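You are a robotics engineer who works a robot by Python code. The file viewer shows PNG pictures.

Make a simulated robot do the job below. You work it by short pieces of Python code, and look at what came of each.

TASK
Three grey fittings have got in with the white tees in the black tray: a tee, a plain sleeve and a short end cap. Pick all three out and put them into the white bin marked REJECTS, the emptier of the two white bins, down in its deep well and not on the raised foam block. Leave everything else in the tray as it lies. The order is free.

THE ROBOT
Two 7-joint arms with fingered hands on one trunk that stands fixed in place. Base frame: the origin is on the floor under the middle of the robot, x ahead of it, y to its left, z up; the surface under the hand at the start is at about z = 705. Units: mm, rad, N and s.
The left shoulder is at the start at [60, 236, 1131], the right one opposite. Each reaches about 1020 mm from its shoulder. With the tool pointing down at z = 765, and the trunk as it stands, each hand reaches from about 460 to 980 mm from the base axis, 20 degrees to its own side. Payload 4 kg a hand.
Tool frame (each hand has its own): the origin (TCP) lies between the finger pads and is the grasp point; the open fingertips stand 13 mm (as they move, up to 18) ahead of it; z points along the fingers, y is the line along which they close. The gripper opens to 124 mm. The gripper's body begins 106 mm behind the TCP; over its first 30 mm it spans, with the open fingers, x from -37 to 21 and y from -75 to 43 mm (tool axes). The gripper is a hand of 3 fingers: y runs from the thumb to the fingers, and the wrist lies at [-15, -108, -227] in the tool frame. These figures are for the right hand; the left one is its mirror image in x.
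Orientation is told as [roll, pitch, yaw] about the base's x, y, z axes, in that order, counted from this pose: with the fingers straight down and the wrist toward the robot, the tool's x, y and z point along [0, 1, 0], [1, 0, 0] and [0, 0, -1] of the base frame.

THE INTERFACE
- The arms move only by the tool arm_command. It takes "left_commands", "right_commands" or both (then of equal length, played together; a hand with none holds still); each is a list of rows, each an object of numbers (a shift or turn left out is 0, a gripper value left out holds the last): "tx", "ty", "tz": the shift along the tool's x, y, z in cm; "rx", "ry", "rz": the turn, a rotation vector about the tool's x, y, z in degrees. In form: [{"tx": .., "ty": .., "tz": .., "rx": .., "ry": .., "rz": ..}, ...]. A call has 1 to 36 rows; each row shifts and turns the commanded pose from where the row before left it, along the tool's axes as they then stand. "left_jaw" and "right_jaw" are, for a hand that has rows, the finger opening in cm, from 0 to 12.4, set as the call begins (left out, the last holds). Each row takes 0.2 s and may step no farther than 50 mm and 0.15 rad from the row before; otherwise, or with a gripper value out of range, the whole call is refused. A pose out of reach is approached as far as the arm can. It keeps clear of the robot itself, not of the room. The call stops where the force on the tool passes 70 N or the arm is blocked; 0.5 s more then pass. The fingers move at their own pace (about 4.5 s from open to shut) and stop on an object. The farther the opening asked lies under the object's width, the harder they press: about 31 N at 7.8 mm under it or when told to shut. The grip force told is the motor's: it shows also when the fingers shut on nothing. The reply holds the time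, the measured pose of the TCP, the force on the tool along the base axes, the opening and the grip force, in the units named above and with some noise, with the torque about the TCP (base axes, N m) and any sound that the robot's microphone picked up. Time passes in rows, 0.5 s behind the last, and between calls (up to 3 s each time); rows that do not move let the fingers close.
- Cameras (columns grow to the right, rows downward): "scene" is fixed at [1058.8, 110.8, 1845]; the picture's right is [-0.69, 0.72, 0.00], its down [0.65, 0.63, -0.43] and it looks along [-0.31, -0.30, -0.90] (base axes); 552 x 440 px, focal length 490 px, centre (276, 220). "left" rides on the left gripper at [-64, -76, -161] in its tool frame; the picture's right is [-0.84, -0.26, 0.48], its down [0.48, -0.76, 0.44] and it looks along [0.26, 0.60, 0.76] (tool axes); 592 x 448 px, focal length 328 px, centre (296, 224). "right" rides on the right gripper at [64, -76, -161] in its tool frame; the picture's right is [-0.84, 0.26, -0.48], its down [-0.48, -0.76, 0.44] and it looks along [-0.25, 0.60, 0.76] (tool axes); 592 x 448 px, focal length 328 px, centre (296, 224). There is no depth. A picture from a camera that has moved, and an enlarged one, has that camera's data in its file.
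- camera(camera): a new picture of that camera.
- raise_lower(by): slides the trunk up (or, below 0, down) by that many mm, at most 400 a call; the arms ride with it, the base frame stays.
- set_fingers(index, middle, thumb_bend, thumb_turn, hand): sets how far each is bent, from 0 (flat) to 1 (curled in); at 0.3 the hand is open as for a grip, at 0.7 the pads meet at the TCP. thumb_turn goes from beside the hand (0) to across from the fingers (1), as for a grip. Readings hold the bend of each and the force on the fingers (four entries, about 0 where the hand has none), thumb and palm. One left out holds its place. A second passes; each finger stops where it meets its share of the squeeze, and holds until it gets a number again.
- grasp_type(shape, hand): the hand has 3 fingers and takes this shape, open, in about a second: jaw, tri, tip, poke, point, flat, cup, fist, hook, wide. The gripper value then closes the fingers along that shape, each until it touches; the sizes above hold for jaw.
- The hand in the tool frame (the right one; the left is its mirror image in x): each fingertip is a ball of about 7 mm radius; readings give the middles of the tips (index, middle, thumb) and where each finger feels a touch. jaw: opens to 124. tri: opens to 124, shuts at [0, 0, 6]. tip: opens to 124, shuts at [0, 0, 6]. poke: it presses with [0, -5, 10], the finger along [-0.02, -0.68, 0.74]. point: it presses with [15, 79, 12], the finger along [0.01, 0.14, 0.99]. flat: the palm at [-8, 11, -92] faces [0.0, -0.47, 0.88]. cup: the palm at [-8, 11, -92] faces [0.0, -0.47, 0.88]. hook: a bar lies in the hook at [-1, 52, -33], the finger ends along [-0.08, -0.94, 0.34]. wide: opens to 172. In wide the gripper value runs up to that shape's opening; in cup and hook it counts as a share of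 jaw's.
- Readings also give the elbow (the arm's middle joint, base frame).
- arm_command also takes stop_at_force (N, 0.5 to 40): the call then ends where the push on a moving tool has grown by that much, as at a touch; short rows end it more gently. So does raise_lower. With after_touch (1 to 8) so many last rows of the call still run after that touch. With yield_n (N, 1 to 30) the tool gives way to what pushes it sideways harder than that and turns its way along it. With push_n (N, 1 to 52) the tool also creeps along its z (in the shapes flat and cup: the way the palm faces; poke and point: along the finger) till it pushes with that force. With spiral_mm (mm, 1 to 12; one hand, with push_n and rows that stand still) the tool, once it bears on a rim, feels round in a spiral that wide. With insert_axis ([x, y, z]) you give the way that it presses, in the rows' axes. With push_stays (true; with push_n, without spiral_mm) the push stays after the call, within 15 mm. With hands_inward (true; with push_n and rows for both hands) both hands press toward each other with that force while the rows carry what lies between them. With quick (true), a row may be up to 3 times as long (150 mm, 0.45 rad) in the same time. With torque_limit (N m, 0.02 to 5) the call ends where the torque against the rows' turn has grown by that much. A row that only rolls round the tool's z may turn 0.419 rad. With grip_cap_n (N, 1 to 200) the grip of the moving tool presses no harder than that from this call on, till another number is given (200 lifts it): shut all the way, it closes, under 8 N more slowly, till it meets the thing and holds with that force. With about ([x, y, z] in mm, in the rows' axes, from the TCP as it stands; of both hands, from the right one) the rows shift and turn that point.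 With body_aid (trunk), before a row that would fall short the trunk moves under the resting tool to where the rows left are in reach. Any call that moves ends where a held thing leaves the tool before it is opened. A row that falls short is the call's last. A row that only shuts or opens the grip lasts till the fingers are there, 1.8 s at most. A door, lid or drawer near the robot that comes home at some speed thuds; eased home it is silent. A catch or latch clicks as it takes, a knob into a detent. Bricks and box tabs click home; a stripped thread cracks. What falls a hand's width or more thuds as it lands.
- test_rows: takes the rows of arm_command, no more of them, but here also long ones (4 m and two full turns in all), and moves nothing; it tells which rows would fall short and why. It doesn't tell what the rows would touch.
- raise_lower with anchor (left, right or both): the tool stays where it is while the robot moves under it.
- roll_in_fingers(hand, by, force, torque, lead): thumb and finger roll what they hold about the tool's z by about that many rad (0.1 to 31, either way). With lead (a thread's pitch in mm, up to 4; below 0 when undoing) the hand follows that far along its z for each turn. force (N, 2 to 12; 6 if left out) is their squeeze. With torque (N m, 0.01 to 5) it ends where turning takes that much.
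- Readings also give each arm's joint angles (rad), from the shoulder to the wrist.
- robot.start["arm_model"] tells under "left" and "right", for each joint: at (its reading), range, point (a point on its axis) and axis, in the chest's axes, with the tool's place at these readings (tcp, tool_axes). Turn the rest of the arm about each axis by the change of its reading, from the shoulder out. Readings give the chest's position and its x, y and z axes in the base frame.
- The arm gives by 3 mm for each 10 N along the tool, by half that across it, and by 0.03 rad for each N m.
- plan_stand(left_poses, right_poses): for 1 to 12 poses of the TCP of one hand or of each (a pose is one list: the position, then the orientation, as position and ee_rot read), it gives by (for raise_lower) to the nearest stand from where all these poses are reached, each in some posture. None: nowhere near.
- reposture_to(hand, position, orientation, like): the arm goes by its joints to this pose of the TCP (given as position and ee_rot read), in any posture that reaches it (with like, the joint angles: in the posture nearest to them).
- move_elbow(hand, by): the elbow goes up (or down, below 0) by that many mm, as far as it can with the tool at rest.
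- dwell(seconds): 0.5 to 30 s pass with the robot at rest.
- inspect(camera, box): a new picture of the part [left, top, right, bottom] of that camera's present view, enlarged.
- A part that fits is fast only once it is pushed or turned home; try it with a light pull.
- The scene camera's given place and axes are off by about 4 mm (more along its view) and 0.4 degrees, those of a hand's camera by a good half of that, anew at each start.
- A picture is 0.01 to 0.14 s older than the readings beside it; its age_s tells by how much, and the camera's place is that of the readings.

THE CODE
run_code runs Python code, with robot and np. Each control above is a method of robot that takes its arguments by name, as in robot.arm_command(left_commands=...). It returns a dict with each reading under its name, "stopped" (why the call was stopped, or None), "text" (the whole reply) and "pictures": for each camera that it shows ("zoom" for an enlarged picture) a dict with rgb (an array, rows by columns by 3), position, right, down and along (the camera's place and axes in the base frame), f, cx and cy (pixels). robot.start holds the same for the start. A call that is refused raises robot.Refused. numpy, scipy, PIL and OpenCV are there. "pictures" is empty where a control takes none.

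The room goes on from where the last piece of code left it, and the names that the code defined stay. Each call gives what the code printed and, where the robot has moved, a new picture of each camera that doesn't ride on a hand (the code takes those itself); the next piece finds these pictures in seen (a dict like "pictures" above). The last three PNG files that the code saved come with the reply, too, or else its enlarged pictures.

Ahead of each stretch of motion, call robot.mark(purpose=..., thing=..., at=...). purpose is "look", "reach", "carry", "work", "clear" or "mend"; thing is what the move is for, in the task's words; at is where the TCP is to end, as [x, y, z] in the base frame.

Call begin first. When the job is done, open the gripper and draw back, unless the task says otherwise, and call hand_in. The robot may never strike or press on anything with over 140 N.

Request:
begin()

```text
The code runs in /workdir/runs/start0.
t: 0.0
left_position: [559.5, 182.1, 1171.2]
left_ee_rot: [0.0, 0.002, -0.001]
left_force: [0.5, 0.2, -0.2]
left_moment: [0.01, -0.01, 0.01]
left_gripper_width: 123.7
left_grasp_force: 0.2
left_shape: jaw
left_bend: [0.3, 0.3, 0.3, 0.98]
left_finger forces: [0.1, 0.1, 0.0, 0.0, 0.0, 0.0]
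left_fingertips: [[-8.1, 68.7, 5.3], [8.8, 69.1, 5.3], [0.2, -68.9, 2.1]]
left_joint angles: [-0.304, 0.077, 0.014, 2.026, -0.845, 0.644, 0.792]
left_elbow: [127.0, 350.8, 1507.3]
right_position: [521.6, -318.1, 1141.4]
right_ee_rot: [0.0, 0.001, 0.001]
right_force: [1.0, 0.1, 0.5]
right_moment: [0.01, 0.0, 0.0]
right_gripper_width: 123.7
right_grasp_force: 0.1
right_shape: jaw
right_bend: [0.3, 0.3, 0.3, 0.98]
right_finger forces: [0.0, 0.1, 0.1, 0.0, 0.0, 0.0]
right_fingertips: [[8.0, 68.9, 5.5], [-8.8, 68.6, 4.9], [0.7, -68.6, 2.2]]
right_joint angles: [0.072, -0.077, 0.042, 2.145, -0.6, 0.464, 0.311]
right_elbow: [68.7, -373.1, 1509.2]
trunk travel left (down, up): [-494.0, 96.0]
chest position: [1.6, -0.9, 1130.8]
chest axes: [[1.0, 0.0, -0.0012], [0.0, 1.0, 0.0002], [0.0012, -0.0002, 1.0]]
at 0 s; pictures: scene
```

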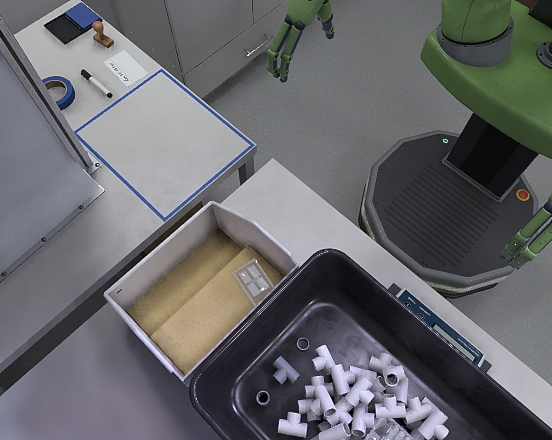

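```python
from PIL import Image
import json
def save(p,name,s=1):
    im=Image.fromarray(p['rgb'])
    if s!=1: im=im.resize((int(im.width*s),int(im.height*s)),Image.LANCZOS)
    im.save(name)
print({k:v for k,v in robot.start.items() if k not in('pictures','text')})
pl=robot.camera(camera='left')['pictures']['left']
pr=robot.camera(camera='right')['pictures']['right']
ps=robot.camera(camera='scene')['pictures']['scene']
save(pl,'l.png',1.5);save(pr,'r.png',1.5);save(ps,'s.png',2)
for p in (pl,pr,ps): print({k:v for k,v in p.items() if k!='rgb'})
```

```text
{'stopped': None, 't': 0.0, 'left_position': [559.5, 182.1, 1171.2], 'left_ee_rot': [0.0, 0.002, -0.001], 'left_force': [0.5, 0.2, -0.2], 'left_moment': [0.01, -0.01, 0.01], 'left_gripper_width': 123.7, 'left_grasp_force': 0.2, 'left_shape': 'jaw', 'left_bend': [0.3, 0.3, 0.3, 0.98], 'left_finger forces': [0.1, 0.1, 0.0, 0.0, 0.0, 0.0], 'left_fingertips': [[-8.1, 68.7, 5.3], [8.8, 69.1, 5.3], [0.2, -68.9, 2.1]], 'left_joint angles': [-0.304, 0.077, 0.014, 2.026, -0.845, 0.644, 0.792], 'left_elbow': [127.0, 350.8, 1507.3], 'right_position': [521.6, -318.1, 1141.4], 'right_ee_rot': [0.0, 0.001, 0.001], 'right_force': [1.0, 0.1, 0.5], 'right_moment': [0.01, 0.0, 0.0], 'right_gripper_width': 123.7, 'right_grasp_force': 0.1, 'right_shape': 'jaw', 'right_bend': [0.3, 0.3, 0.3, 0.98], 'right_finger forces': [0.0, 0.1, 0.1, 0.0, 0.0, 0.0], 'right_fingertips': [[8.0, 68.9, 5.5], [-8.8, 68.6, 4.9], [0.7, -68.6, 2.2]], 'right_joint angles': [0.072, -0.077, 0.042, 2.145, -0.6, 0.464, 0.311], 'right_elbow': [68.7, -373.1, 1509.2], 'trunk travel left (down, up)': [-494.0, 96.0], 'chest position': [1.6, -0.9, 1130.8], 'chest axes': [[1.0, 0.0, -0.0012], [0.0, 1.0, 0.0002], [0.0012, -0.0002, 1.0]], 'arm_model': {'left': {'at': [-0.30369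, 0.07697, 0.01431, 2.02598, -0.84422, 0.64472, 0.79168], 'range': [[-2.25147, 2.25147], [-1.46608, 2.05949], [-2.56563, 2.56563], [0.03491, 2.56563], [-2.86234, 2.86234], [-2.00713, 2.00713], [-3.00197, 3.00197]], 'point': [[58.8, 176.8, -161.3], [58.6, 235.8, 0.3], [67.2, 274.1, 113.0], [124.5, 350.7, 377.2], [240.8, 305.7, 365.6], [447.6, 197.7, 268.9], [489.8, 197.7, 213.1]], 'axis': [[-0.0011, 0.3431, 0.9393], [0.2994, 0.8963, -0.3271], [-0.0722, -0.3205, -0.9445], [0.3131, 0.8918, -0.3266], [-0.8188, 0.4277, 0.383], [0.5677, 0.7027, 0.4289], [-0.6029, 0.0001, 0.7978]], 'slides': [False, False, False, False, False, False, False], 'tcp': [555.5, 182.5, 42.3], 'tool_axes': [[-0.0001, 1.0, -0.0002], [1.0, 0.0001, 0.0014], [0.0014, -0.0002, -1.0]]}, 'right': {'at': [0.07173, -0.07679, 0.04259, 2.14484, -0.60004, 0.46408, 0.31084], 'range': [[-2.25147, 2.25147], [-1.46608, 2.05949], [-2.56563, 2.56563], [0.03491, 2.56563], [-2.86234, 2.86234], [-2.00713, 2.00713], [-3.00197, 3.00197]], 'point': [[58.8, -176.4, -161.3], [58.6, -235.3, 0.4], [49.4, -275.5, 112.4], [66.9, -371.2, 376.0], [190.1, -367.1, 354.0], [412.1, -332.3, 238.7], [454.3, -332.2, 182.9]], 'axis': [[0.0011, 0.3427, -0.9395], [0.0713, 0.937, 0.3419], [-0.0776, -0.3365, 0.9385], [0.029, 0.9402, 0.3395], [0.879, 0.1378, -0.4565], [-0.2448, 0.9519, -0.1842], [0.6029, 0.0007, -0.7978]], 'slides': [False, False, False, False, False, False, False], 'tcp': [520.0, -317.0, 12.2], 'tool_axes': [[-0.0008, 1.0, 0.0003], [1.0, 0.0008, 0.0014], [0.0014, 0.0003, -1.0]]}}}
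{'position': array([ 483.2,  118.4, 1333. ]), 'right': array([-0.2569, -0.8371, -0.4829]), 'down': array([-0.761 ,  0.4833, -0.4328]), 'along': array([ 0.5958,  0.2564, -0.7612]), 'f': 328.4, 'cx': 296.0, 'cy': 224.0, 'age_s': 0.021}
{'position': array([ 446.9, -254.1, 1302.5]), 'right': array([ 0.2586, -0.8377,  0.4811]), 'down': array([-0.7598, -0.4838, -0.4341]), 'along': array([ 0.5964, -0.2533, -0.7617]), 'f': 328.4, 'cx': 296.0, 'cy': 224.0, 'age_s': 0.043}
{'position': array([1058.8,  110.8, 1845. ]), 'right': array([-0.6937,  0.7202,  0.    ]), 'down': array([ 0.6504,  0.6264, -0.4297]), 'along': array([-0.3095, -0.2981, -0.903 ]), 'f': 490.1, 'cx': 276.0, 'cy': 220.0, 'age_s': 0.112}
at 0 s; pictures: l.png, r.png, s.png
```

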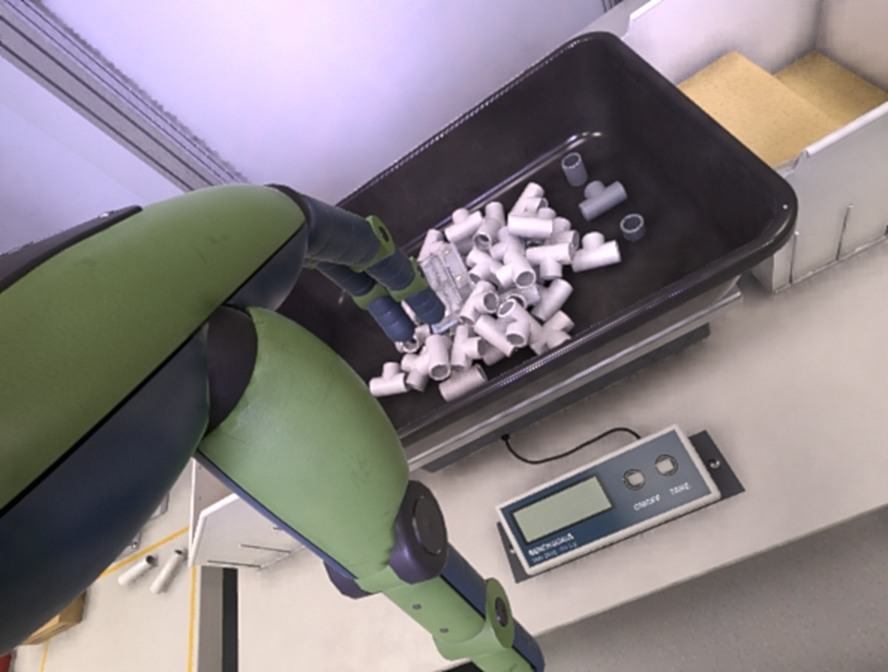

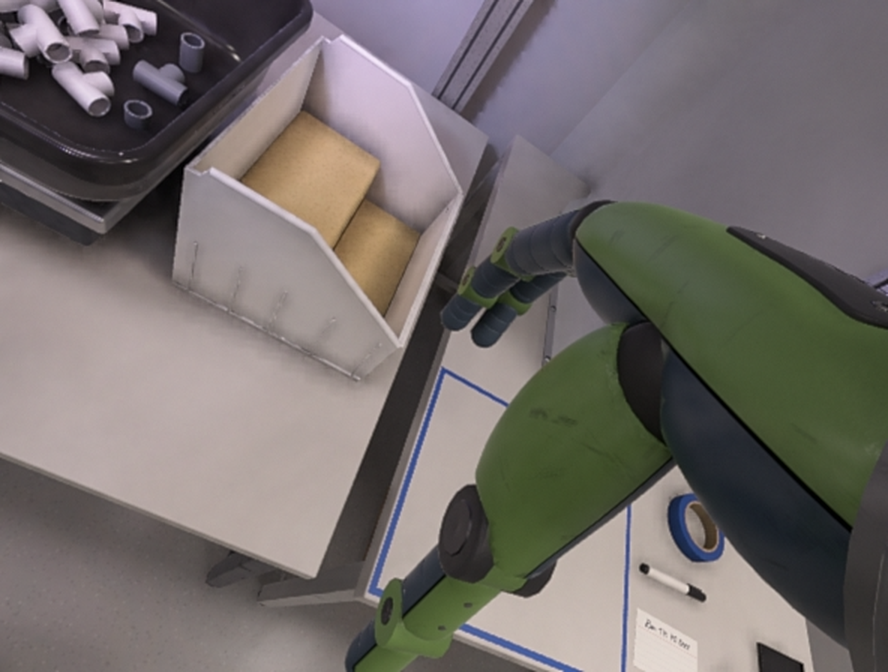

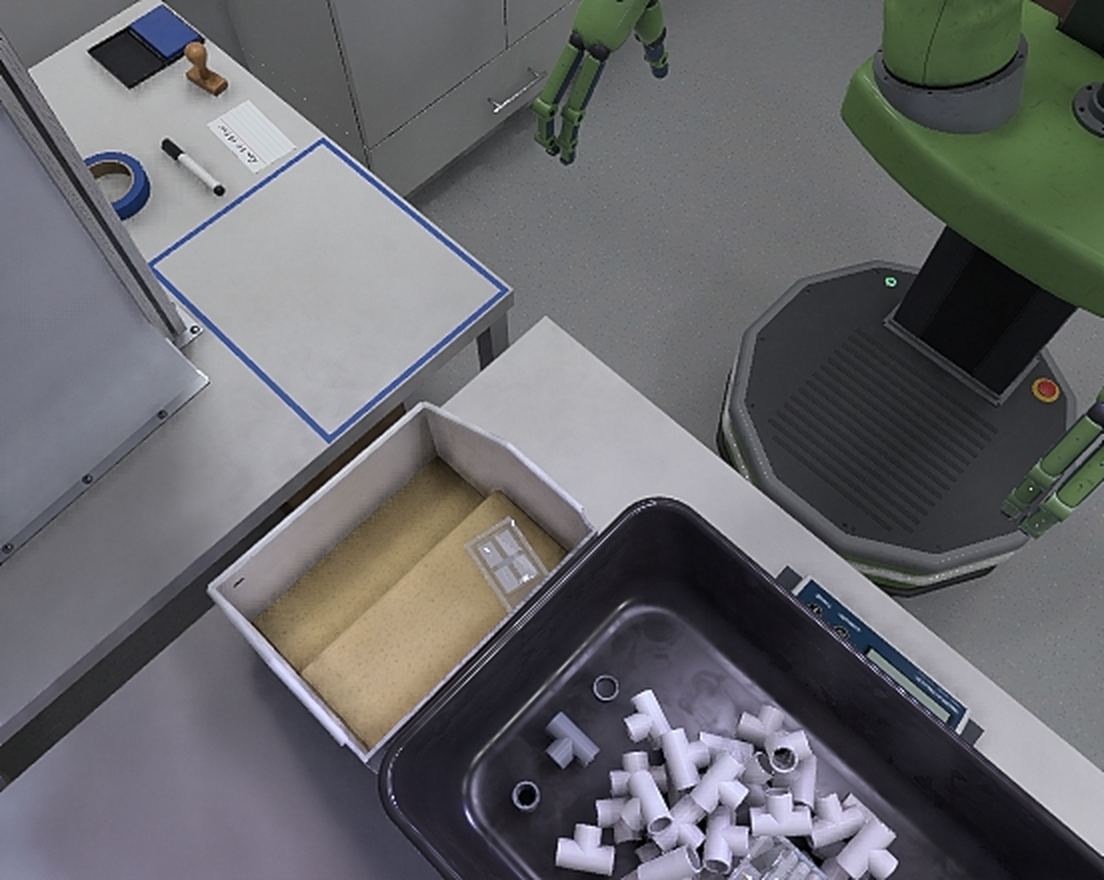

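```python
zs=robot.inspect(camera='scene',box=[230,310,350,420])['pictures']['zoom']
zl=robot.inspect(camera='left',box=[350,80,460,190])['pictures']['zoom']
zr=robot.inspect(camera='right',box=[50,0,170,100])['pictures']['zoom']
for p,n in((zs,'zs'),(zl,'zl'),(zr,'zr')):
    save(p,n+'.png');print(p['rgb'].shape,{k:v for k,v in p.items() if k!='rgb'})
```

```text
(440, 552, 3) {'position': array([1058.8,  110.8, 1845. ]), 'right': array([-0.6937,  0.7202,  0.    ]), 'down': array([ 0.6504,  0.6264, -0.4297]), 'along': array([-0.3095, -0.2981, -0.903 ]), 'f': 1960.5, 'cx': 220.0, 'cy': -360.0, 'age_s': 0.112}
(448, 592, 3) {'position': array([ 483.2,  118.4, 1333. ]), 'right': array([-0.2569, -0.8371, -0.4829]), 'down': array([-0.761 ,  0.4833, -0.4328]), 'along': array([ 0.5958,  0.2564, -0.7612]), 'f': 1337.4, 'cx': -147.9, 'cy': 586.5, 'age_s': 0.021}
(448, 592, 3) {'position': array([ 446.9, -254.1, 1302.5]), 'right': array([ 0.2586, -0.8377,  0.4811]), 'down': array([-0.7598, -0.4838, -0.4341]), 'along': array([ 0.5964, -0.2533, -0.7617]), 'f': 1471.1, 'cx': 1129.3, 'cy': 1003.5, 'age_s': 0.043}
at 0 s; pictures: zs.png, zl.png, zr.png
```

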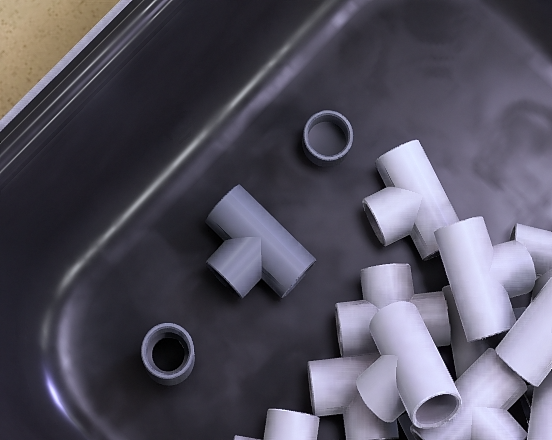

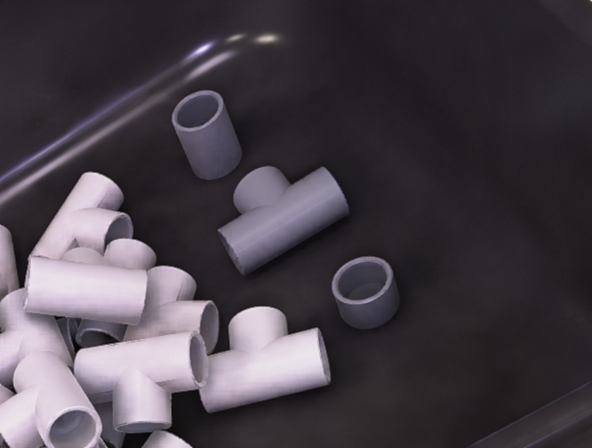

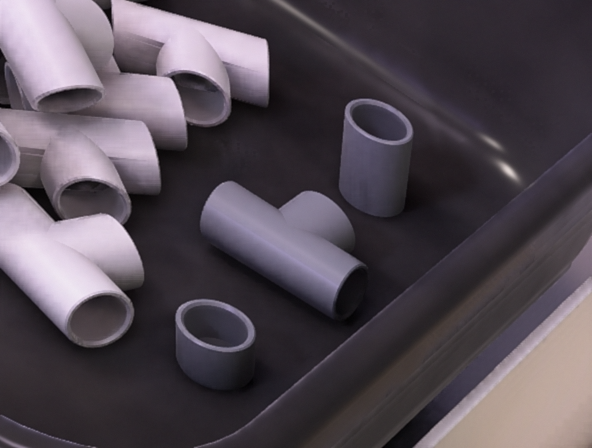

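```python
np.set_printoptions(precision=1,suppress=True)
def ray(p,u,v):
    d=p['along']+p['right']*(u-p['cx'])/p['f']+p['down']*(v-p['cy'])/p['f']
    return np.array(p['position'],float),d/np.linalg.norm(d)
def tri(*obs):
    A=np.zeros((3,3));b=np.zeros(3);rs=[]
    for p,u,v in obs:
        o,d=ray(p,u,v);M=np.eye(3)-np.outer(d,d);A+=M;b+=M@o;rs.append((o,d))
    x=np.linalg.solve(A,b)
    return x,[round(float(np.linalg.norm(np.cross(x-o,d))),1) for o,d in rs]
def onz(p,u,v,z):
    o,d=ray(p,u,v);return o+d*(z-o[2])/d[2]
def proj(p,X):
    X=np.asarray(X,float)-p['position'];w=X@p['along']
    return np.stack([p['cx']+p['f']*(X@p['right'])/w,p['cy']+p['f']*(X@p['down'])/w],-1)
print('sleeve top',tri((zs,167.5,349),(zl,198,110),(zr,378.5,121)))
print('cap top',tri((zs,328,135.5),(zl,362.5,280),(zr,215.5,325)))
print('tee end R',tri((zs,223,201),(zl,337,189),(zr,351,291)))
print('tee end L',tri((zs,299,278),(zl,232,252),(zr,217,207)))
zb=robot.inspect(camera='scene',box=[90,185,320,400])['pictures']['zoom']
zb2=robot.inspect(camera='right',box=[100,10,330,270])['pictures']['zoom']
zb3=robot.inspect(camera='left',box=[380,0,592,210])['pictures']['zoom']
for p,n in((zb,'zb'),(zb2,'zb2'),(zb3,'zb3')):
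    save(p,n+'.png',2)
```

```text
sleeve top (array([1007.1,   28.3,  850.7]), [2.9, 4.0, 2.2])
cap top (array([876.5,  13.4, 834.8]), [2.6, 3.5, 1.6])
tee end R (array([936.2,  -3.4, 828.2]), [2.6, 3.4, 1.7])
tee end L (array([936.5,  50.2, 828.2]), [3.0, 3.4, 1.7])
at 0 s; pictures: zb.png, zb2.png, zb3.png
```

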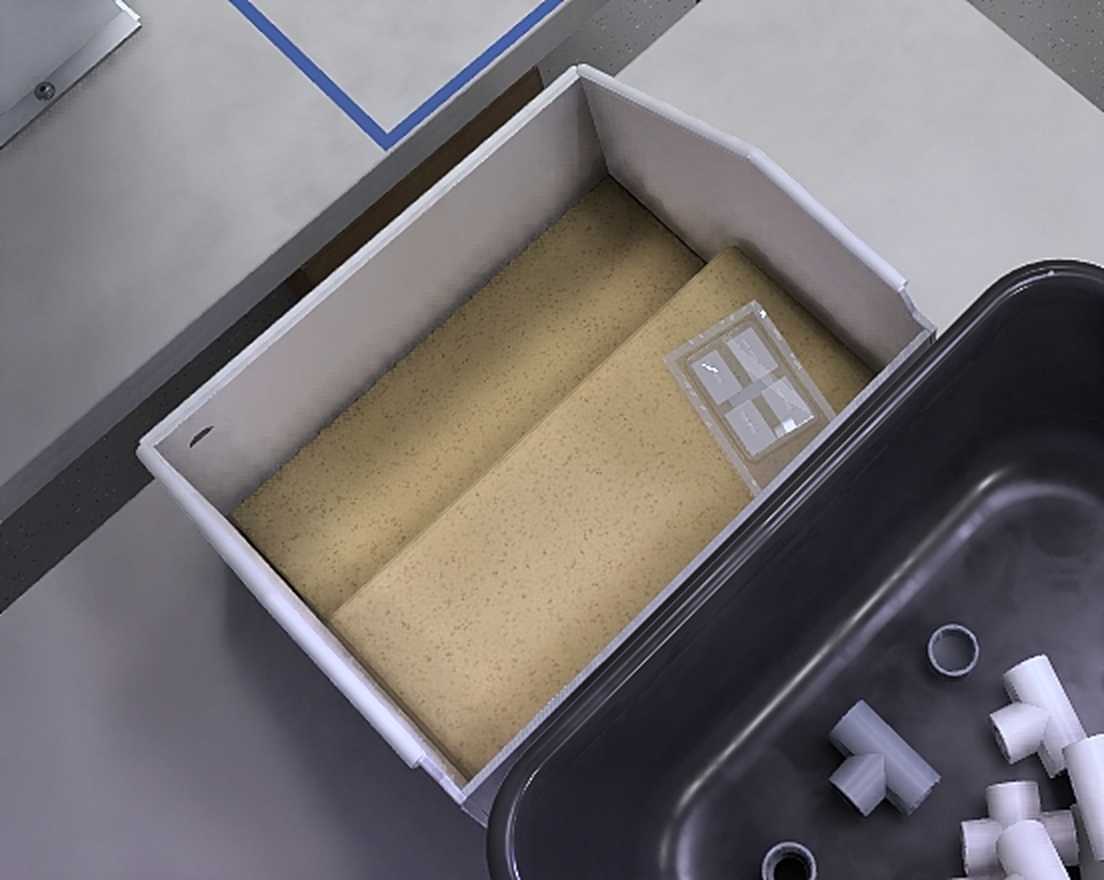

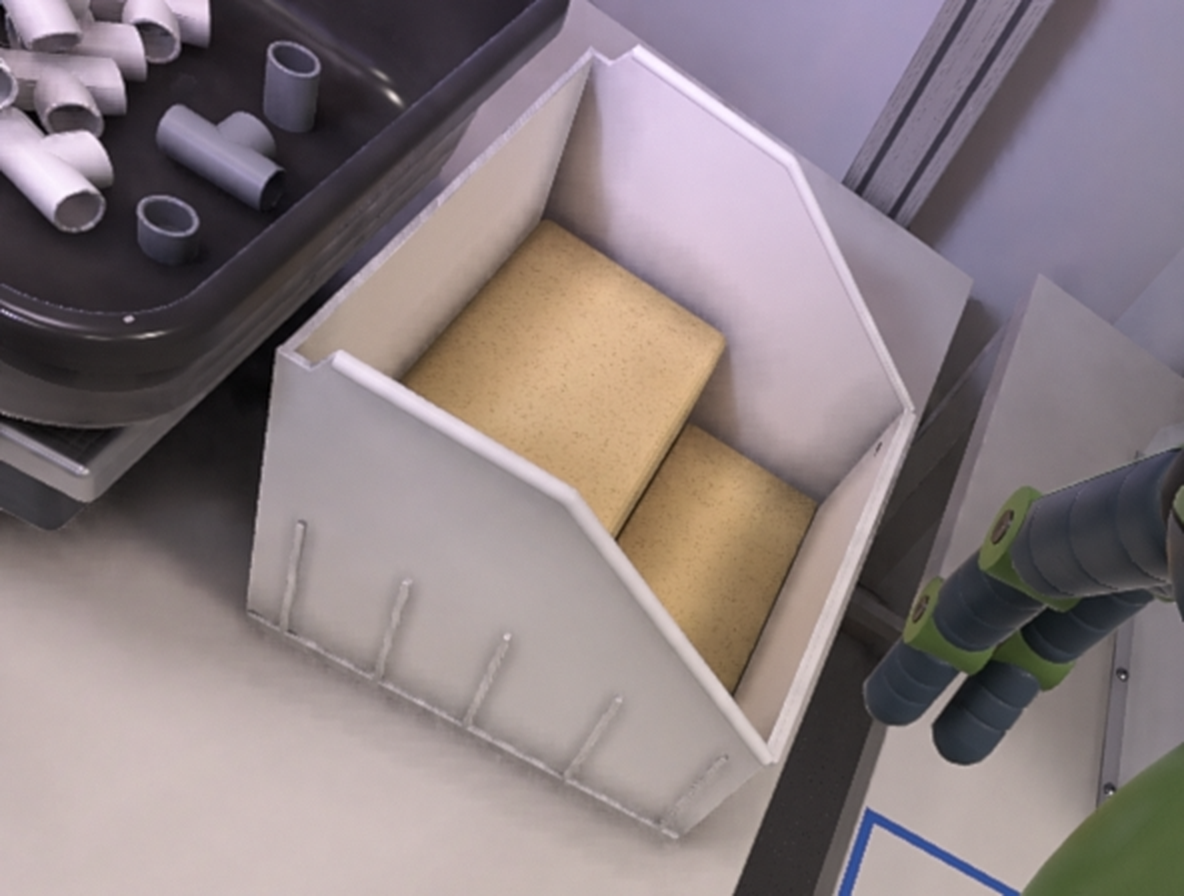

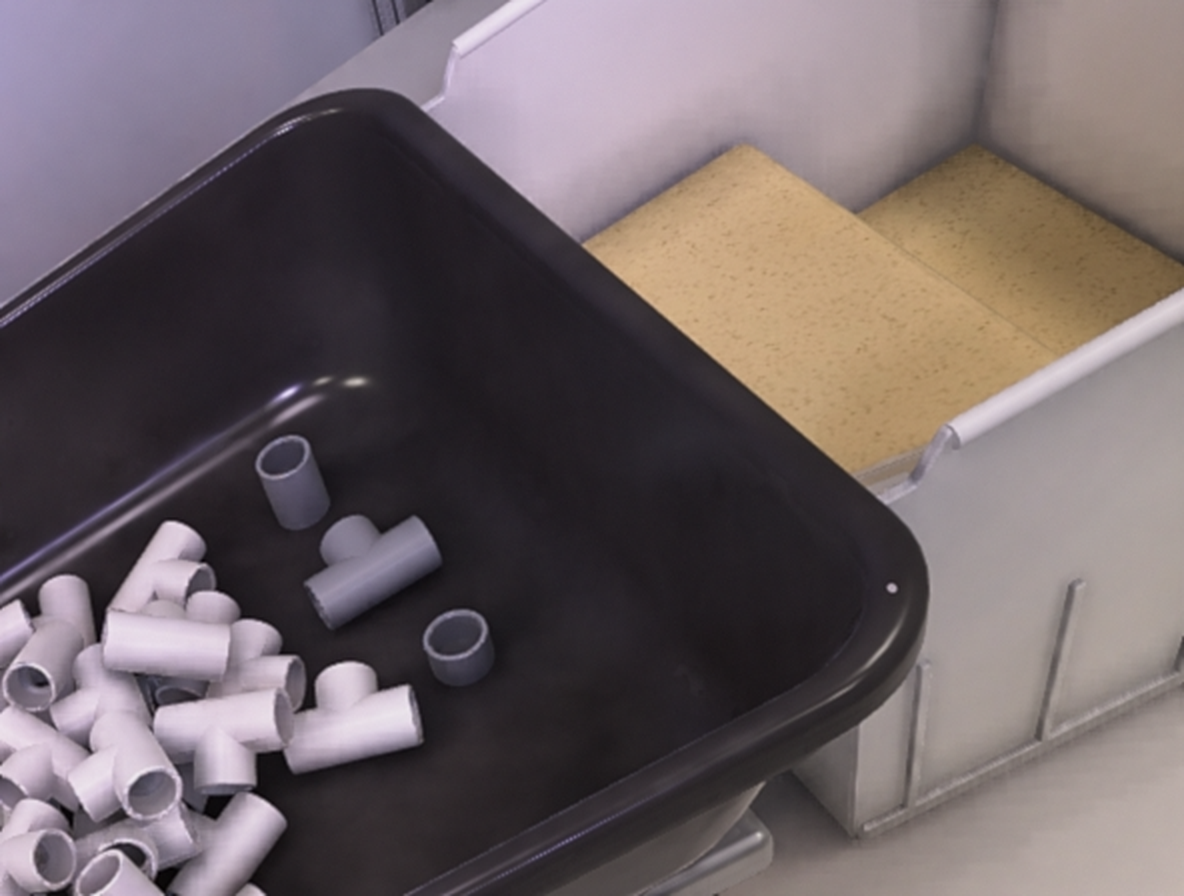

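```python
def h(p,u,v): return (p,u/2,v/2)
print('front low corner near',tri(h(zb,580,68),h(zb2,770,762)))
print('front low corner far',tri(h(zb,143,443),h(zb2,912,411)))
print('near knee',tri(h(zb,750,151),h(zb2,570,494)))
print('near rail end',tri(h(zb,903,285),h(zb2,338,360),h(zb3,953,433)))
print('far rail end',tri(h(zb,416,762),h(zb2,637,52),h(zb3,457,45)))
print('back near',tri(h(zb,934,328),h(zb2,281,349)))
print('back far',tri(h(zb,464,801),h(zb2,592,50)))
print('foam far corner',tri(h(zb,330,615),h(zb2,724,340),h(zb3,745,144)))
print('well far corner',tri(h(zb,232,514),h(zb2,817,505),h(zb3,977,145)))
print('well/foam far',tri(h(zb2,690,424),h(zb3,858,213)))
print('bin bottom back near',tri(h(zb2,249,612),h(zb3,860,835)))
zc=robot.inspect(camera='left',box=[100,270,260,400])['pictures']['zoom']
save(zc,'zc.png',1.5)
zt=robot.inspect(camera='scene',box=[170,230,420,440])['pictures']['zoom']
save(zt,'zt.png',2)
zt2=robot.inspect(camera='right',box=[0,0,230,175])['pictures']['zoom']
save(zt2,'zt2.png',2)
```

```text
front low corner near (array([ 777.7, -367.8,  820.1]), [1.8, 1.8])
front low corner far (array([1089.7, -368.5,  821.5]), [2.6, 2.6])
near knee (array([ 777.8, -221.5,  923. ]), [2.9, 2.9])
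near rail end (array([ 778.4, -116.7,  921. ]), [2.4, 1.8, 3.2])
far rail end (array([1093.9, -117.2,  920.3]), [2.4, 3.2, 3.8])
back near (array([778.4, -94.8, 906.8]), [1.1, 1.1])
back far (array([1089.8,  -94.8,  903.9]), [0.6, 0.6])
foam far corner (array([1081.4, -235.4,  792.7]), [4.6, 3.2, 4.7])
well far corner (array([1084.9, -352.3,  705.6]), [2.5, 2.0, 2.9])
well/foam far (array([1015.7, -243.7,  775.6]), [5.2, 5.2])
bin bottom back near (array([780.8, -92.3, 695.8]), [0.0, 0.0])
at 0 s; pictures: zc.png, zt.png, zt2.png
```

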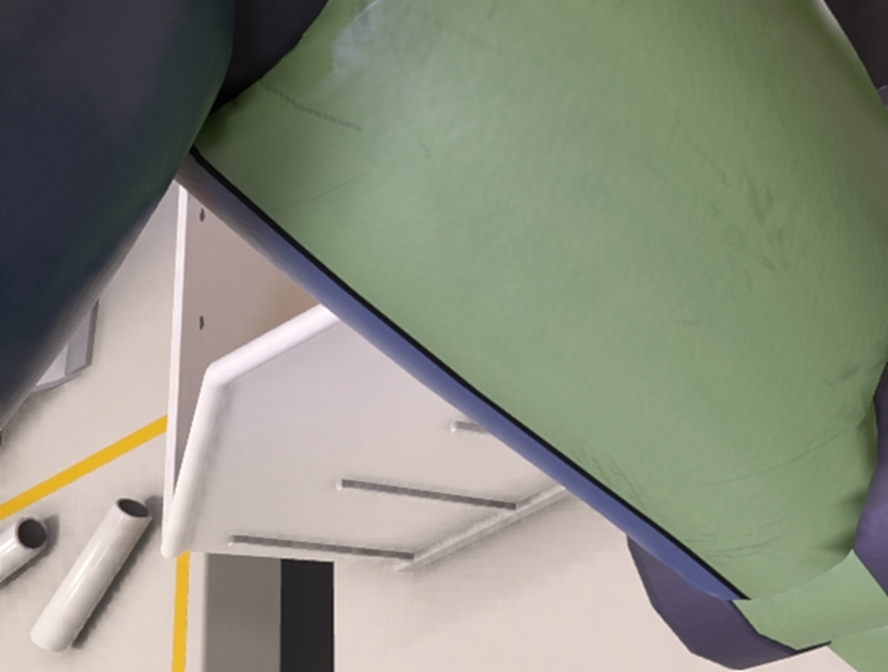

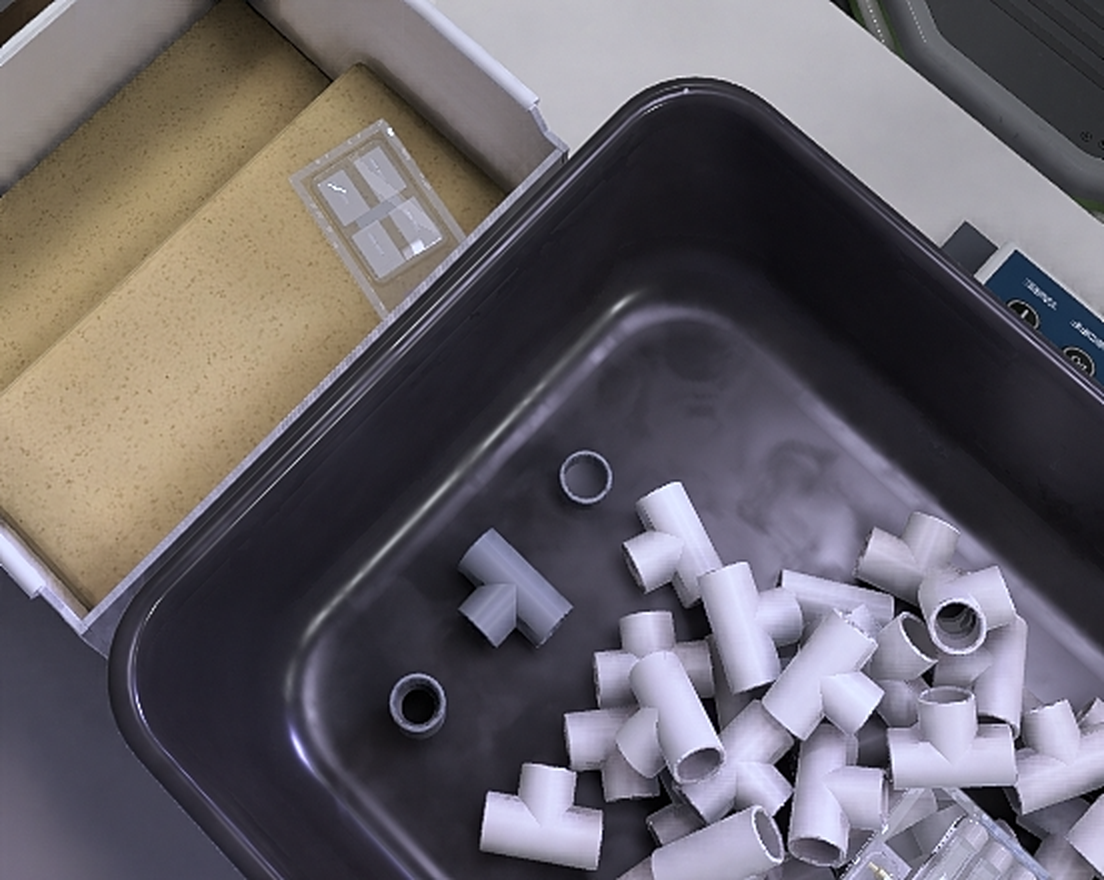

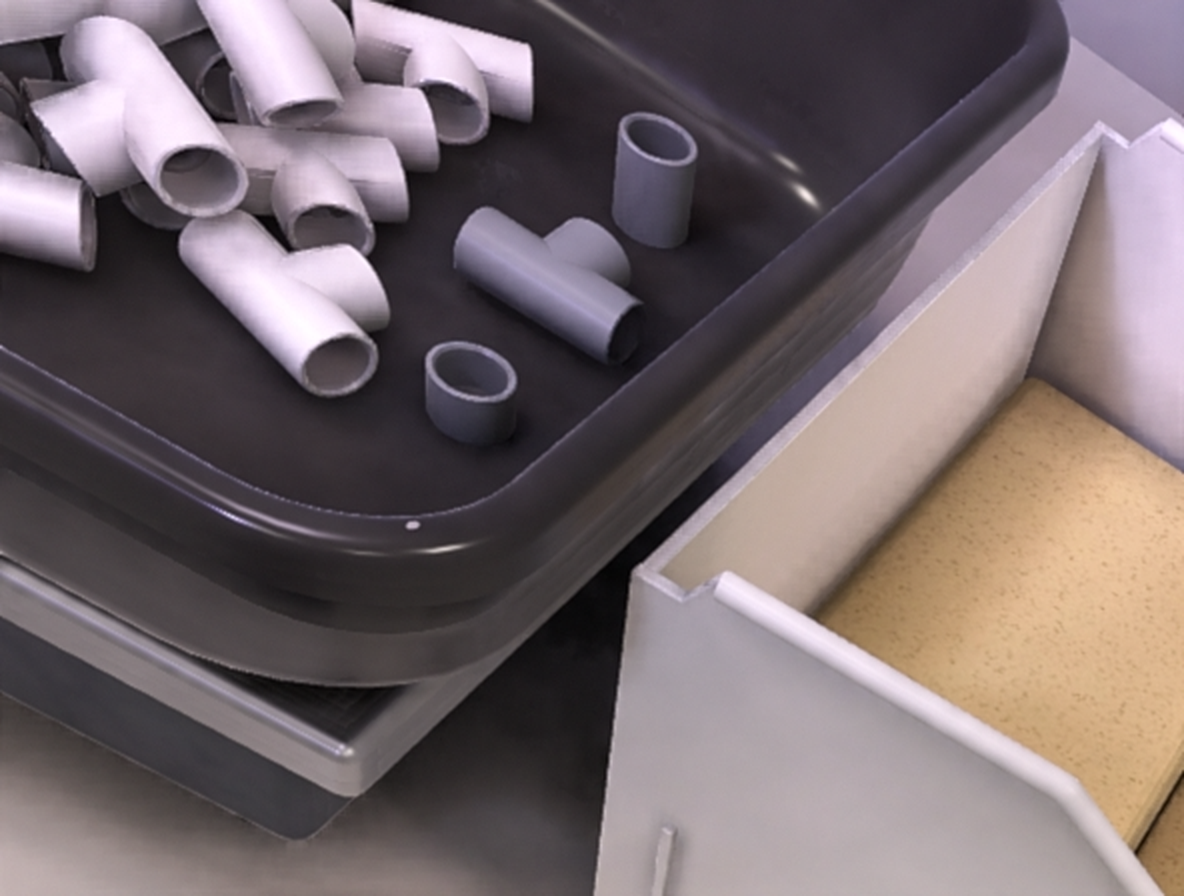

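```python
import cv2
def ortho(p,z,x0,x1,y0,y1,s=1.0):
    xs=np.arange(x1,x0,-1/s);ys=np.arange(y1,y0,-1/s)
    X,Y=np.meshgrid(xs,ys,indexing='ij')
    uv=proj(p,np.stack([X,Y,np.full_like(X,z)],-1)).astype(np.float32)
    im=cv2.remap(p['rgb'],uv[...,0]-0.5,uv[...,1]-0.5,cv2.INTER_CUBIC)
    return im
def grid(im,x0,x1,y0,y1,s,step=50):
    im=im.copy()
    for x in range(int(np.ceil(x0/step)*step),int(x1),step):
        r=int((x1-x)*s);cv2.line(im,(0,r),(im.shape[1],r),(0,255,0),1);cv2.putText(im,str(x),(2,r-2),0,0.35,(255,255,0),1)
    for y in range(int(np.ceil(y0/step)*step),int(y1),step):
        c=int((y1-y)*s);cv2.line(im,(c,0),(c,im.shape[0]),(0,255,0),1);cv2.putText(im,str(y),(c+2,10),0,0.35,(255,255,0),1)
    return im
def gam(im,g=0.6): return (255*(im/255.)**g).astype(np.uint8)
print('dot',tri(h(zb3,891,588),h(zt2,413,525),h(zt,686,91)))
B=(700,1150,-150,300)
for z,n in((945,'o1.png'),(815,'o2.png')):
    Image.fromarray(np.hstack([grid(gam(ortho(p,z,*B,1.1)),*B,1.1) for p in(ps,pl,pr)])).save(n)
```

```text
dot (array([729.4, -64.8, 938.6]), [3.1, 1.2, 2.5])
at 0 s; pictures: o1.png, o2.png
```

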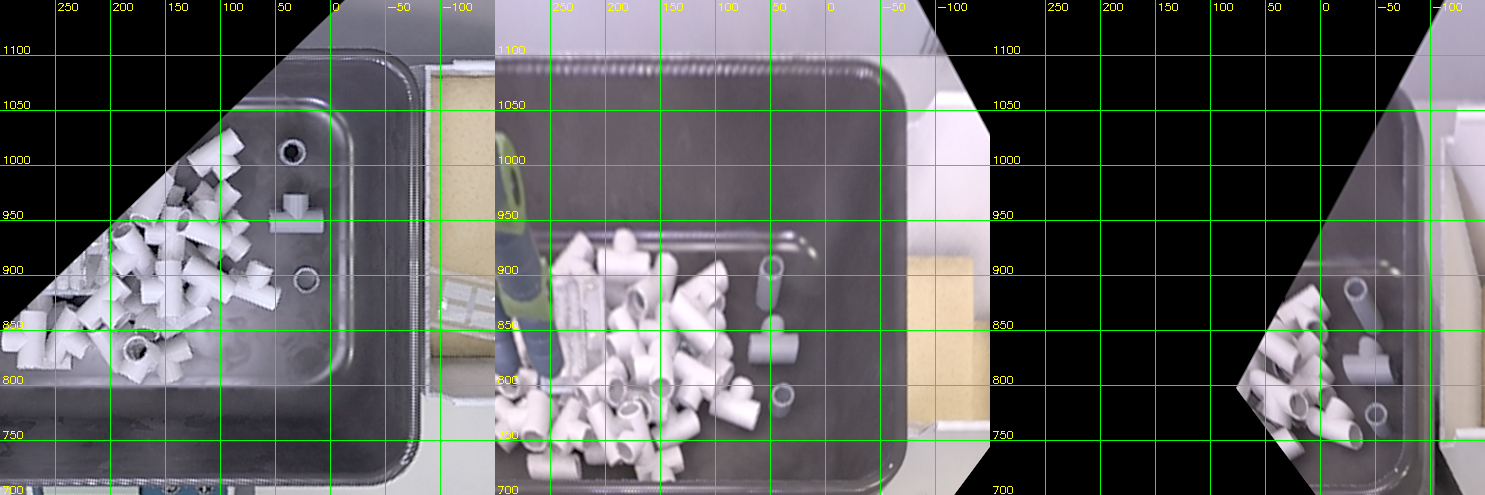

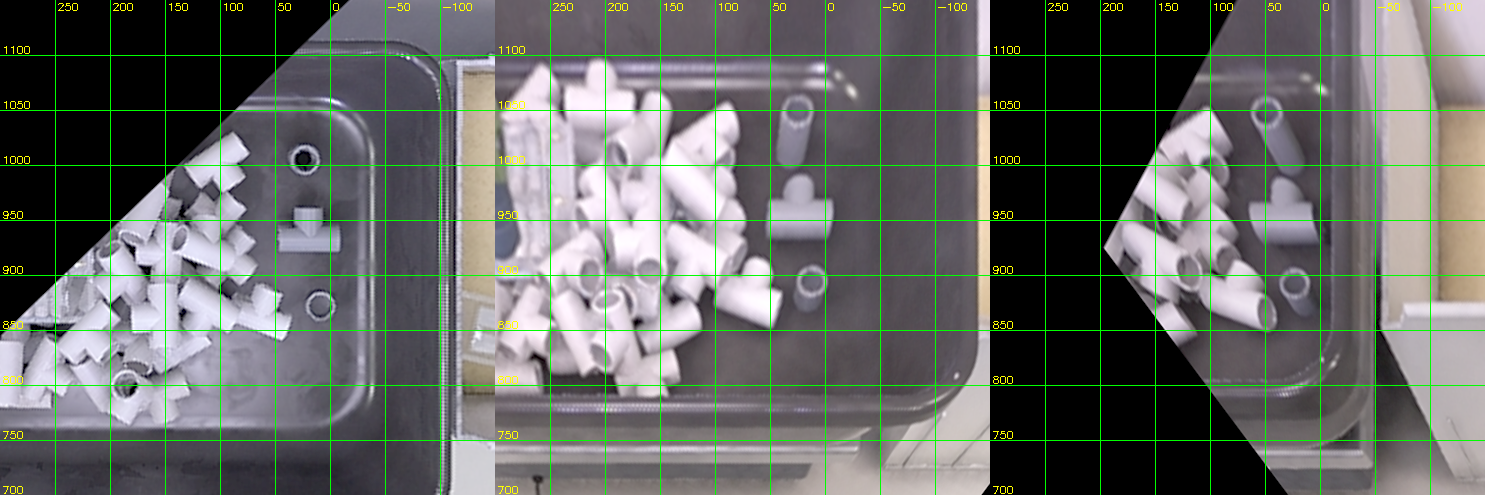

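```python
from scipy.spatial.transform import Rotation as Rot, Slerp
print('left bin low near corner',onz(zc,172/1.5,553/1.5,821),'knee',onz(zc,213/1.5,375/1.5,923))
R0=np.array([[0,1,0],[1,0,0],[0,0,-1.]]).T
def Rof(rpy): return Rot.from_euler('xyz',rpy).as_matrix()@R0
def rpyof(R): return Rot.from_matrix(R@R0.T).as_euler('xyz')
AM=robot.start['arm_model']
def fk(hand,q,chest=np.array([1.6,-0.9,1130.8])):
    m=AM[hand];R=np.eye(3);t=np.zeros(3);pts=[];axs=[]
    for i in range(7):
        p=np.array(m['point'][i]);a=np.array(m['axis'][i]);a=a/np.linalg.norm(a)
        pts.append(R@p+t+chest);axs.append(R@a)
        Ri=Rot.from_rotvec(a*(q[i]-m['at'][i])).as_matrix()
        t=R@(p-Ri@p)+t;R=R@Ri
    return R@np.array(m['tcp'])+t+chest,R@np.array(m['tool_axes']).T,np.array(pts),np.array(axs)
CAM={}
for hand,p in(('left',pl),('right',pr)):
    R=Rof(robot.start[hand+'_ee_rot']);P=np.array(robot.start[hand+'_position'])
    CAM[hand]={k:R.T@(p[k]-(P if k=='position' else 0)) for k in('position','right','down','along')}
def vcam(hand,P,R):
    c={k:R@v+(np.array(P) if k=='position' else 0) for k,v in CAM[hand].items()};c.update(f=328.4,cx=296,cy=224);return c
print(CAM)
for hand in('left','right'):
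    for nm,P in(('cap',[876,13,829]),('tee',[944,23,833]),('sleeve',[1007,28,840]),('well',[900,-297,735])):
        for rpy in([0,0,0],[0,-0.3,0],[0,-0.6,0],[0,-0.8,0]):
            try:
                r=robot.plan_stand(**{hand+'_poses':[P+rpy]});print(hand,nm,rpy,r['text'][:150])
            except Exception as e: print(hand,nm,rpy,e)
za=robot.inspect(camera='scene',box=[95,265,155,315])['pictures']['zoom'];save(za,'za.png')
zd=robot.inspect(camera='left',box=[130,150,330,320])['pictures']['zoom'];save(zd,'zd.png',1.5)
```

```text
left bin low near corner [750.5 771.2 821. ] knee [752.2 624.4 923. ]
{'left': {'position': array([ -63.8,  -76.6, -161.6]), 'right': array([-0.8, -0.3,  0.5]), 'down': array([ 0.5, -0.8,  0.4]), 'along': array([0.3, 0.6, 0.8])}, 'right': {'position': array([  64.1,  -74.8, -161. ]), 'right': array([-0.8,  0.3, -0.5]), 'down': array([-0.5, -0.8,  0.4]), 'along': array([-0.3,  0.6,  0.8])}}
left cap [0, 0, 0] by: None
left cap [0, -0.3, 0] by: -100.0
left cap [0, -0.6, 0] by: -100.0
left cap [0, -0.8, 0] by: -200.0
left tee [0, 0, 0] by: None
left tee [0, -0.3, 0] by: None
left tee [0, -0.6, 0] by: -100.0
left tee [0, -0.8, 0] by: -200.0
left sleeve [0, 0, 0] by: None
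left sleeve [0, -0.3, 0] by: None
left sleeve [0, -0.6, 0] by: None
left sleeve [0, -0.8, 0] by: None
left well [0, 0, 0] by: None
left well [0, -0.3, 0] by: None
left well [0, -0.6, 0] by: None
left well [0, -0.8, 0] by: None
right cap [0, 0, 0] by: None
right cap [0, -0.3, 0] by: -100.0
right cap [0, -0.6, 0] by: -100.0
right cap [0, -0.8, 0] by: -200.0
right tee [0, 0, 0] by: None
right tee [0, -0.3, 0] by: None
right tee [0, -0.6, 0] by: -100.0
right tee [0, -0.8, 0] by: -200.0
right sleeve [0, 0, 0] by: None
right sleeve [0, -0.3, 0] by: None
right sleeve [0, -0.6, 0] by: None
right sleeve [0, -0.8, 0] by: None
right well [0, 0, 0] by: None
right well [0, -0.3, 0] by: -200.0
right well [0, -0.6, 0] by: -200.0
right well [0, -0.8, 0] by: -200.0
at 0 s; pictures: scene, za.png, zd.png
```

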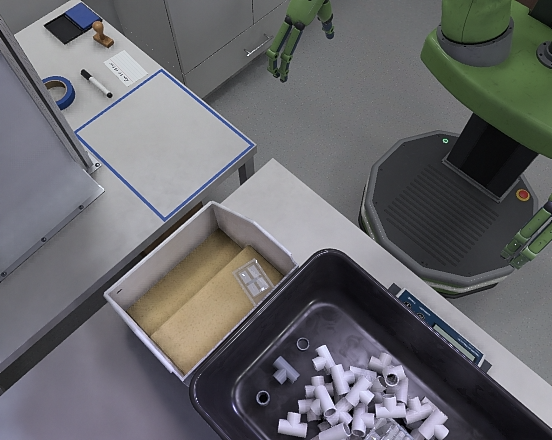

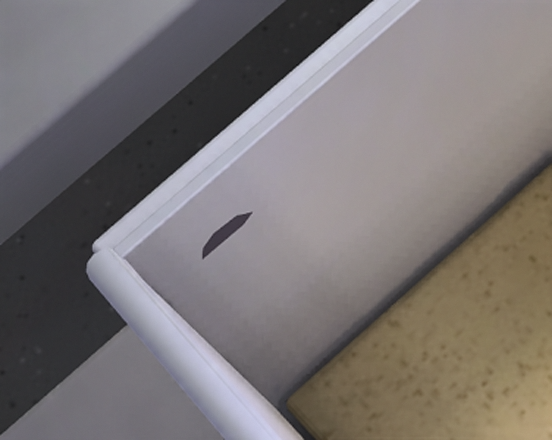

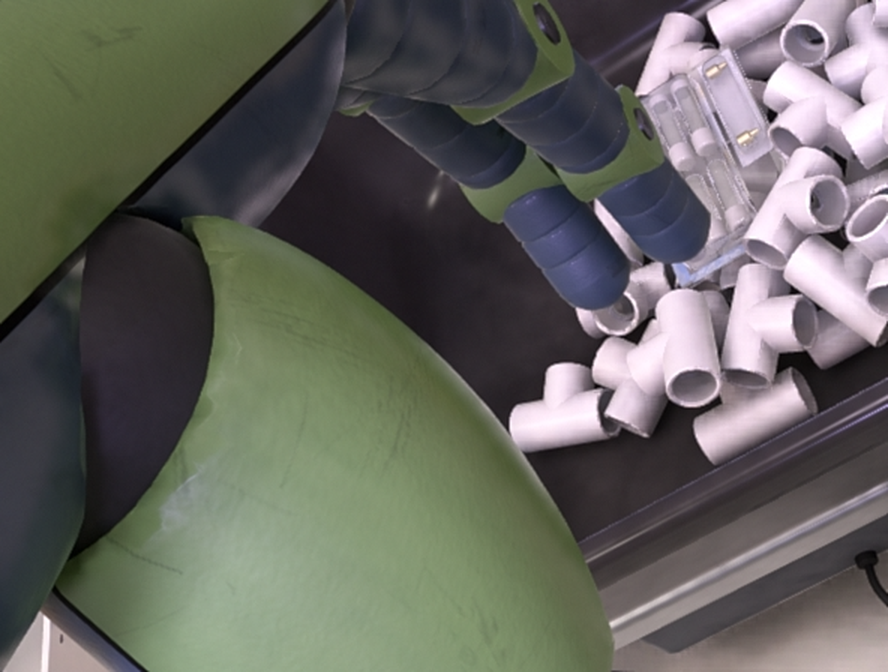

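```python
state={}
def upd(r):
    for k,v in r.items():
        if k not in('pictures','text'): state[k]=v
    return r
upd(robot.start)
def pose(hand): return np.array(state[hand+'_position'],float),Rof(state[hand+'_ee_rot'])
def rows_from(P,R,poses):
    rows=[]
    for P2,R2 in poses:
        d=R.T@(np.array(P2,float)-P)/10;w=np.degrees(Rot.from_matrix(R.T@R2).as_rotvec())
        rows.append(dict(tx=float(d[0]),ty=float(d[1]),tz=float(d[2]),rx=float(w[0]),ry=float(w[1]),rz=float(w[2])))
        P=np.array(P2,float);R=R2
    return rows
def test(hand,poses):
    P,R=pose(hand)
    return robot.test_rows(**{hand+'_commands':rows_from(P,R,poses)})
WR={'right':np.array([-15,-108,-227.]),'left':np.array([15,-108,-227.])}
SH={'right':np.array([60.2,-236.2,1131]),'left':np.array([60.2,235,1131])}
for hand,P,rpy in(('right',[876,13,829],[0,0,0.3]),('right',[900,-297,735],[0,0,0]),('right',[1007,28,840],[0,-0.7,0.27]),('left',[1007,28,840],[0,-0.7,-0.2]),('right',[1007,28,840],[0,-0.3,0.27])):
    R=Rof(rpy);r=test(hand,[(P,R)])
    print(hand,P,rpy,np.linalg.norm(P+R@WR[hand]-SH[hand]));print(r['text']);print({k:v for k,v in r.items() if k not in('text','pictures')})
```

```text
right [876, 13, 829] [0, 0, 0.3] 748.9894545226473
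every row is in reach
right fingertips at the last pose, as now bent (base frame): [[940.0, 42.0, 826.0], [945.0, 26.0, 826.0], [810.0, -7.0, 828.0]]
{'stopped': None, 'every row is in reach': '', 'right fingertips at the last pose, as now bent (base frame)': [[940.0, 42.0, 826.0], [945.0, 26.0, 826.0], [810.0, -7.0, 828.0]]}
right [900, -297, 735] [0, 0, 0] 754.8760692987955
every row is in reach
right fingertips at the last pose, as now bent (base frame): [[969.0, -288.0, 731.0], [969.0, -305.0, 731.0], [831.0, -296.0, 734.0]]
{'stopped': None, 'every row is in reach': '', 'right fingertips at the last pose, as now bent (base frame)': [[969.0, -288.0, 731.0], [969.0, -305.0, 731.0], [831.0, -296.0, 734.0]]}
right [1007, 28, 840] [0, -0.7, 0.27] 777.0643471070864
right hand would fall short: row 1 (row 1: the arm is stretched; short by 5.0 mm and 0.0 rad; the last pose is in reach with the trunk moved by -50.0 mm; with body_aid the robot looks for a place from which the rows are in reach)
right fingertips at the last pose, as now bent (base frame): [[1059.0, 51.0, 882.0], [1064.0, 35.0, 882.0], [958.0, 15.0, 796.0]]
{'stopped': None, 'right hand would fall short': 'row 1 (row 1: the arm is stretched; short by 5.0 mm and 0.0 rad; the last pose is in reach with the trunk moved by -50.0 mm; with body_aid the robot looks for a place from which the rows are in reach)', 'right fingertips at the last pose, as now bent (base frame)': [[1059.0, 51.0, 882.0], [1064.0, 35.0, 882.0], [958.0, 15.0, 796.0]]}
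left [1007, 28, 840] [0, -0.7, -0.2] 763.4561981217774
every row is in reach
left fingertips at the last pose, as now bent (base frame): [[1059.0, 10.0, 883.0], [1062.0, 26.0, 883.0], [955.0, 39.0, 796.0]]
{'stopped': None, 'every row is in reach': '', 'left fingertips at the last pose, as now bent (base frame)': [[1059.0, 10.0, 883.0], [1062.0, 26.0, 883.0], [955.0, 39.0, 796.0]]}
right [1007, 28, 840] [0, -0.3, 0.27] 819.7016394975916
right hand would fall short: row 1 (row 1: the arm is stretched; short by 58.0 mm and 0.035 rad; no clear posture reaches the last pose from here; with body_aid the robot looks for a place from which the rows are in reach)
right fingertips at the last pose, as now bent (base frame): [[1070.0, 55.0, 857.0], [1075.0, 38.0, 857.0], [944.0, 11.0, 819.0]]
{'stopped': None, 'right hand would fall short': 'row 1 (row 1: the arm is stretched; short by 58.0 mm and 0.035 rad; no clear posture reaches the last pose from here; with body_aid the robot looks for a place from which the rows are in reach)', 'right fingertips at the last pose, as now bent (base frame)': [[1070.0, 55.0, 857.0], [1075.0, 38.0, 857.0], [944.0, 11.0, 819.0]]}
at 0 s; pictures: scene
```

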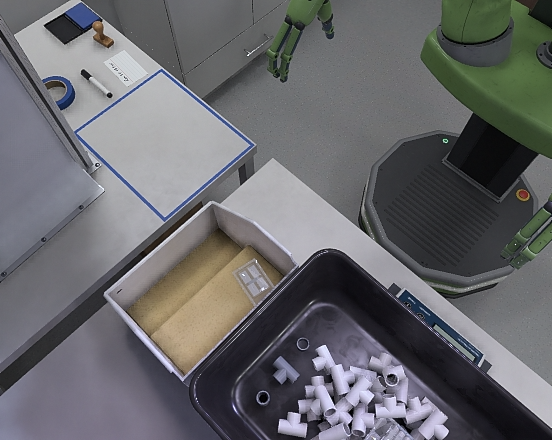

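```python
def drawpoly(im,c,pts,col,closed=True):
    uv=proj(c,np.array(pts,float));cv2.polylines(im,[uv.round().astype(np.int32)],closed,col,1)
ims=[]
for P,rpy in(([600,400,1190],[0,0,0.8]),([620,480,1190],[0,0,0.7]),([650,540,1190],[0,0,0.7]),([680,560,1190],[0,0,0.6])):
    c=vcam('left',P,Rof(rpy));im=pl['rgb'].copy()
    drawpoly(im,c,[[751,771,821],[751,624,923],[751,498,910],[1062,498,910],[1062,624,923],[1062,771,821]],(255,0,0))
    drawpoly(im,c,[[756,640,792],[756,503,792],[1057,503,792],[1057,640,792]],(255,255,0))
    drawpoly(im,c,[[756,640,708],[756,755,708],[1057,755,708],[1057,640,708]],(0,255,255))
    ims.append(im);print(c['position'],test('left',[(P,Rof(rpy))])['text'][:60])
Image.fromarray(np.vstack([np.hstack(ims[:2]),np.hstack(ims[2:])])).save('v.png')
```

```text
[ 592.4  300.6 1351.6] every row is in reach
left fingertips at the last pose, as n
[ 602.5  381.9 1351.6] every row is in reach
left fingertips at the last pose, as n
[ 632.5  441.9 1351.6] every row is in reach
left fingertips at the last pose, as n
[ 652.8  464.1 1351.6] every row is in reach
left fingertips at the last pose, as n
at 0 s; pictures: scene, v.png
```

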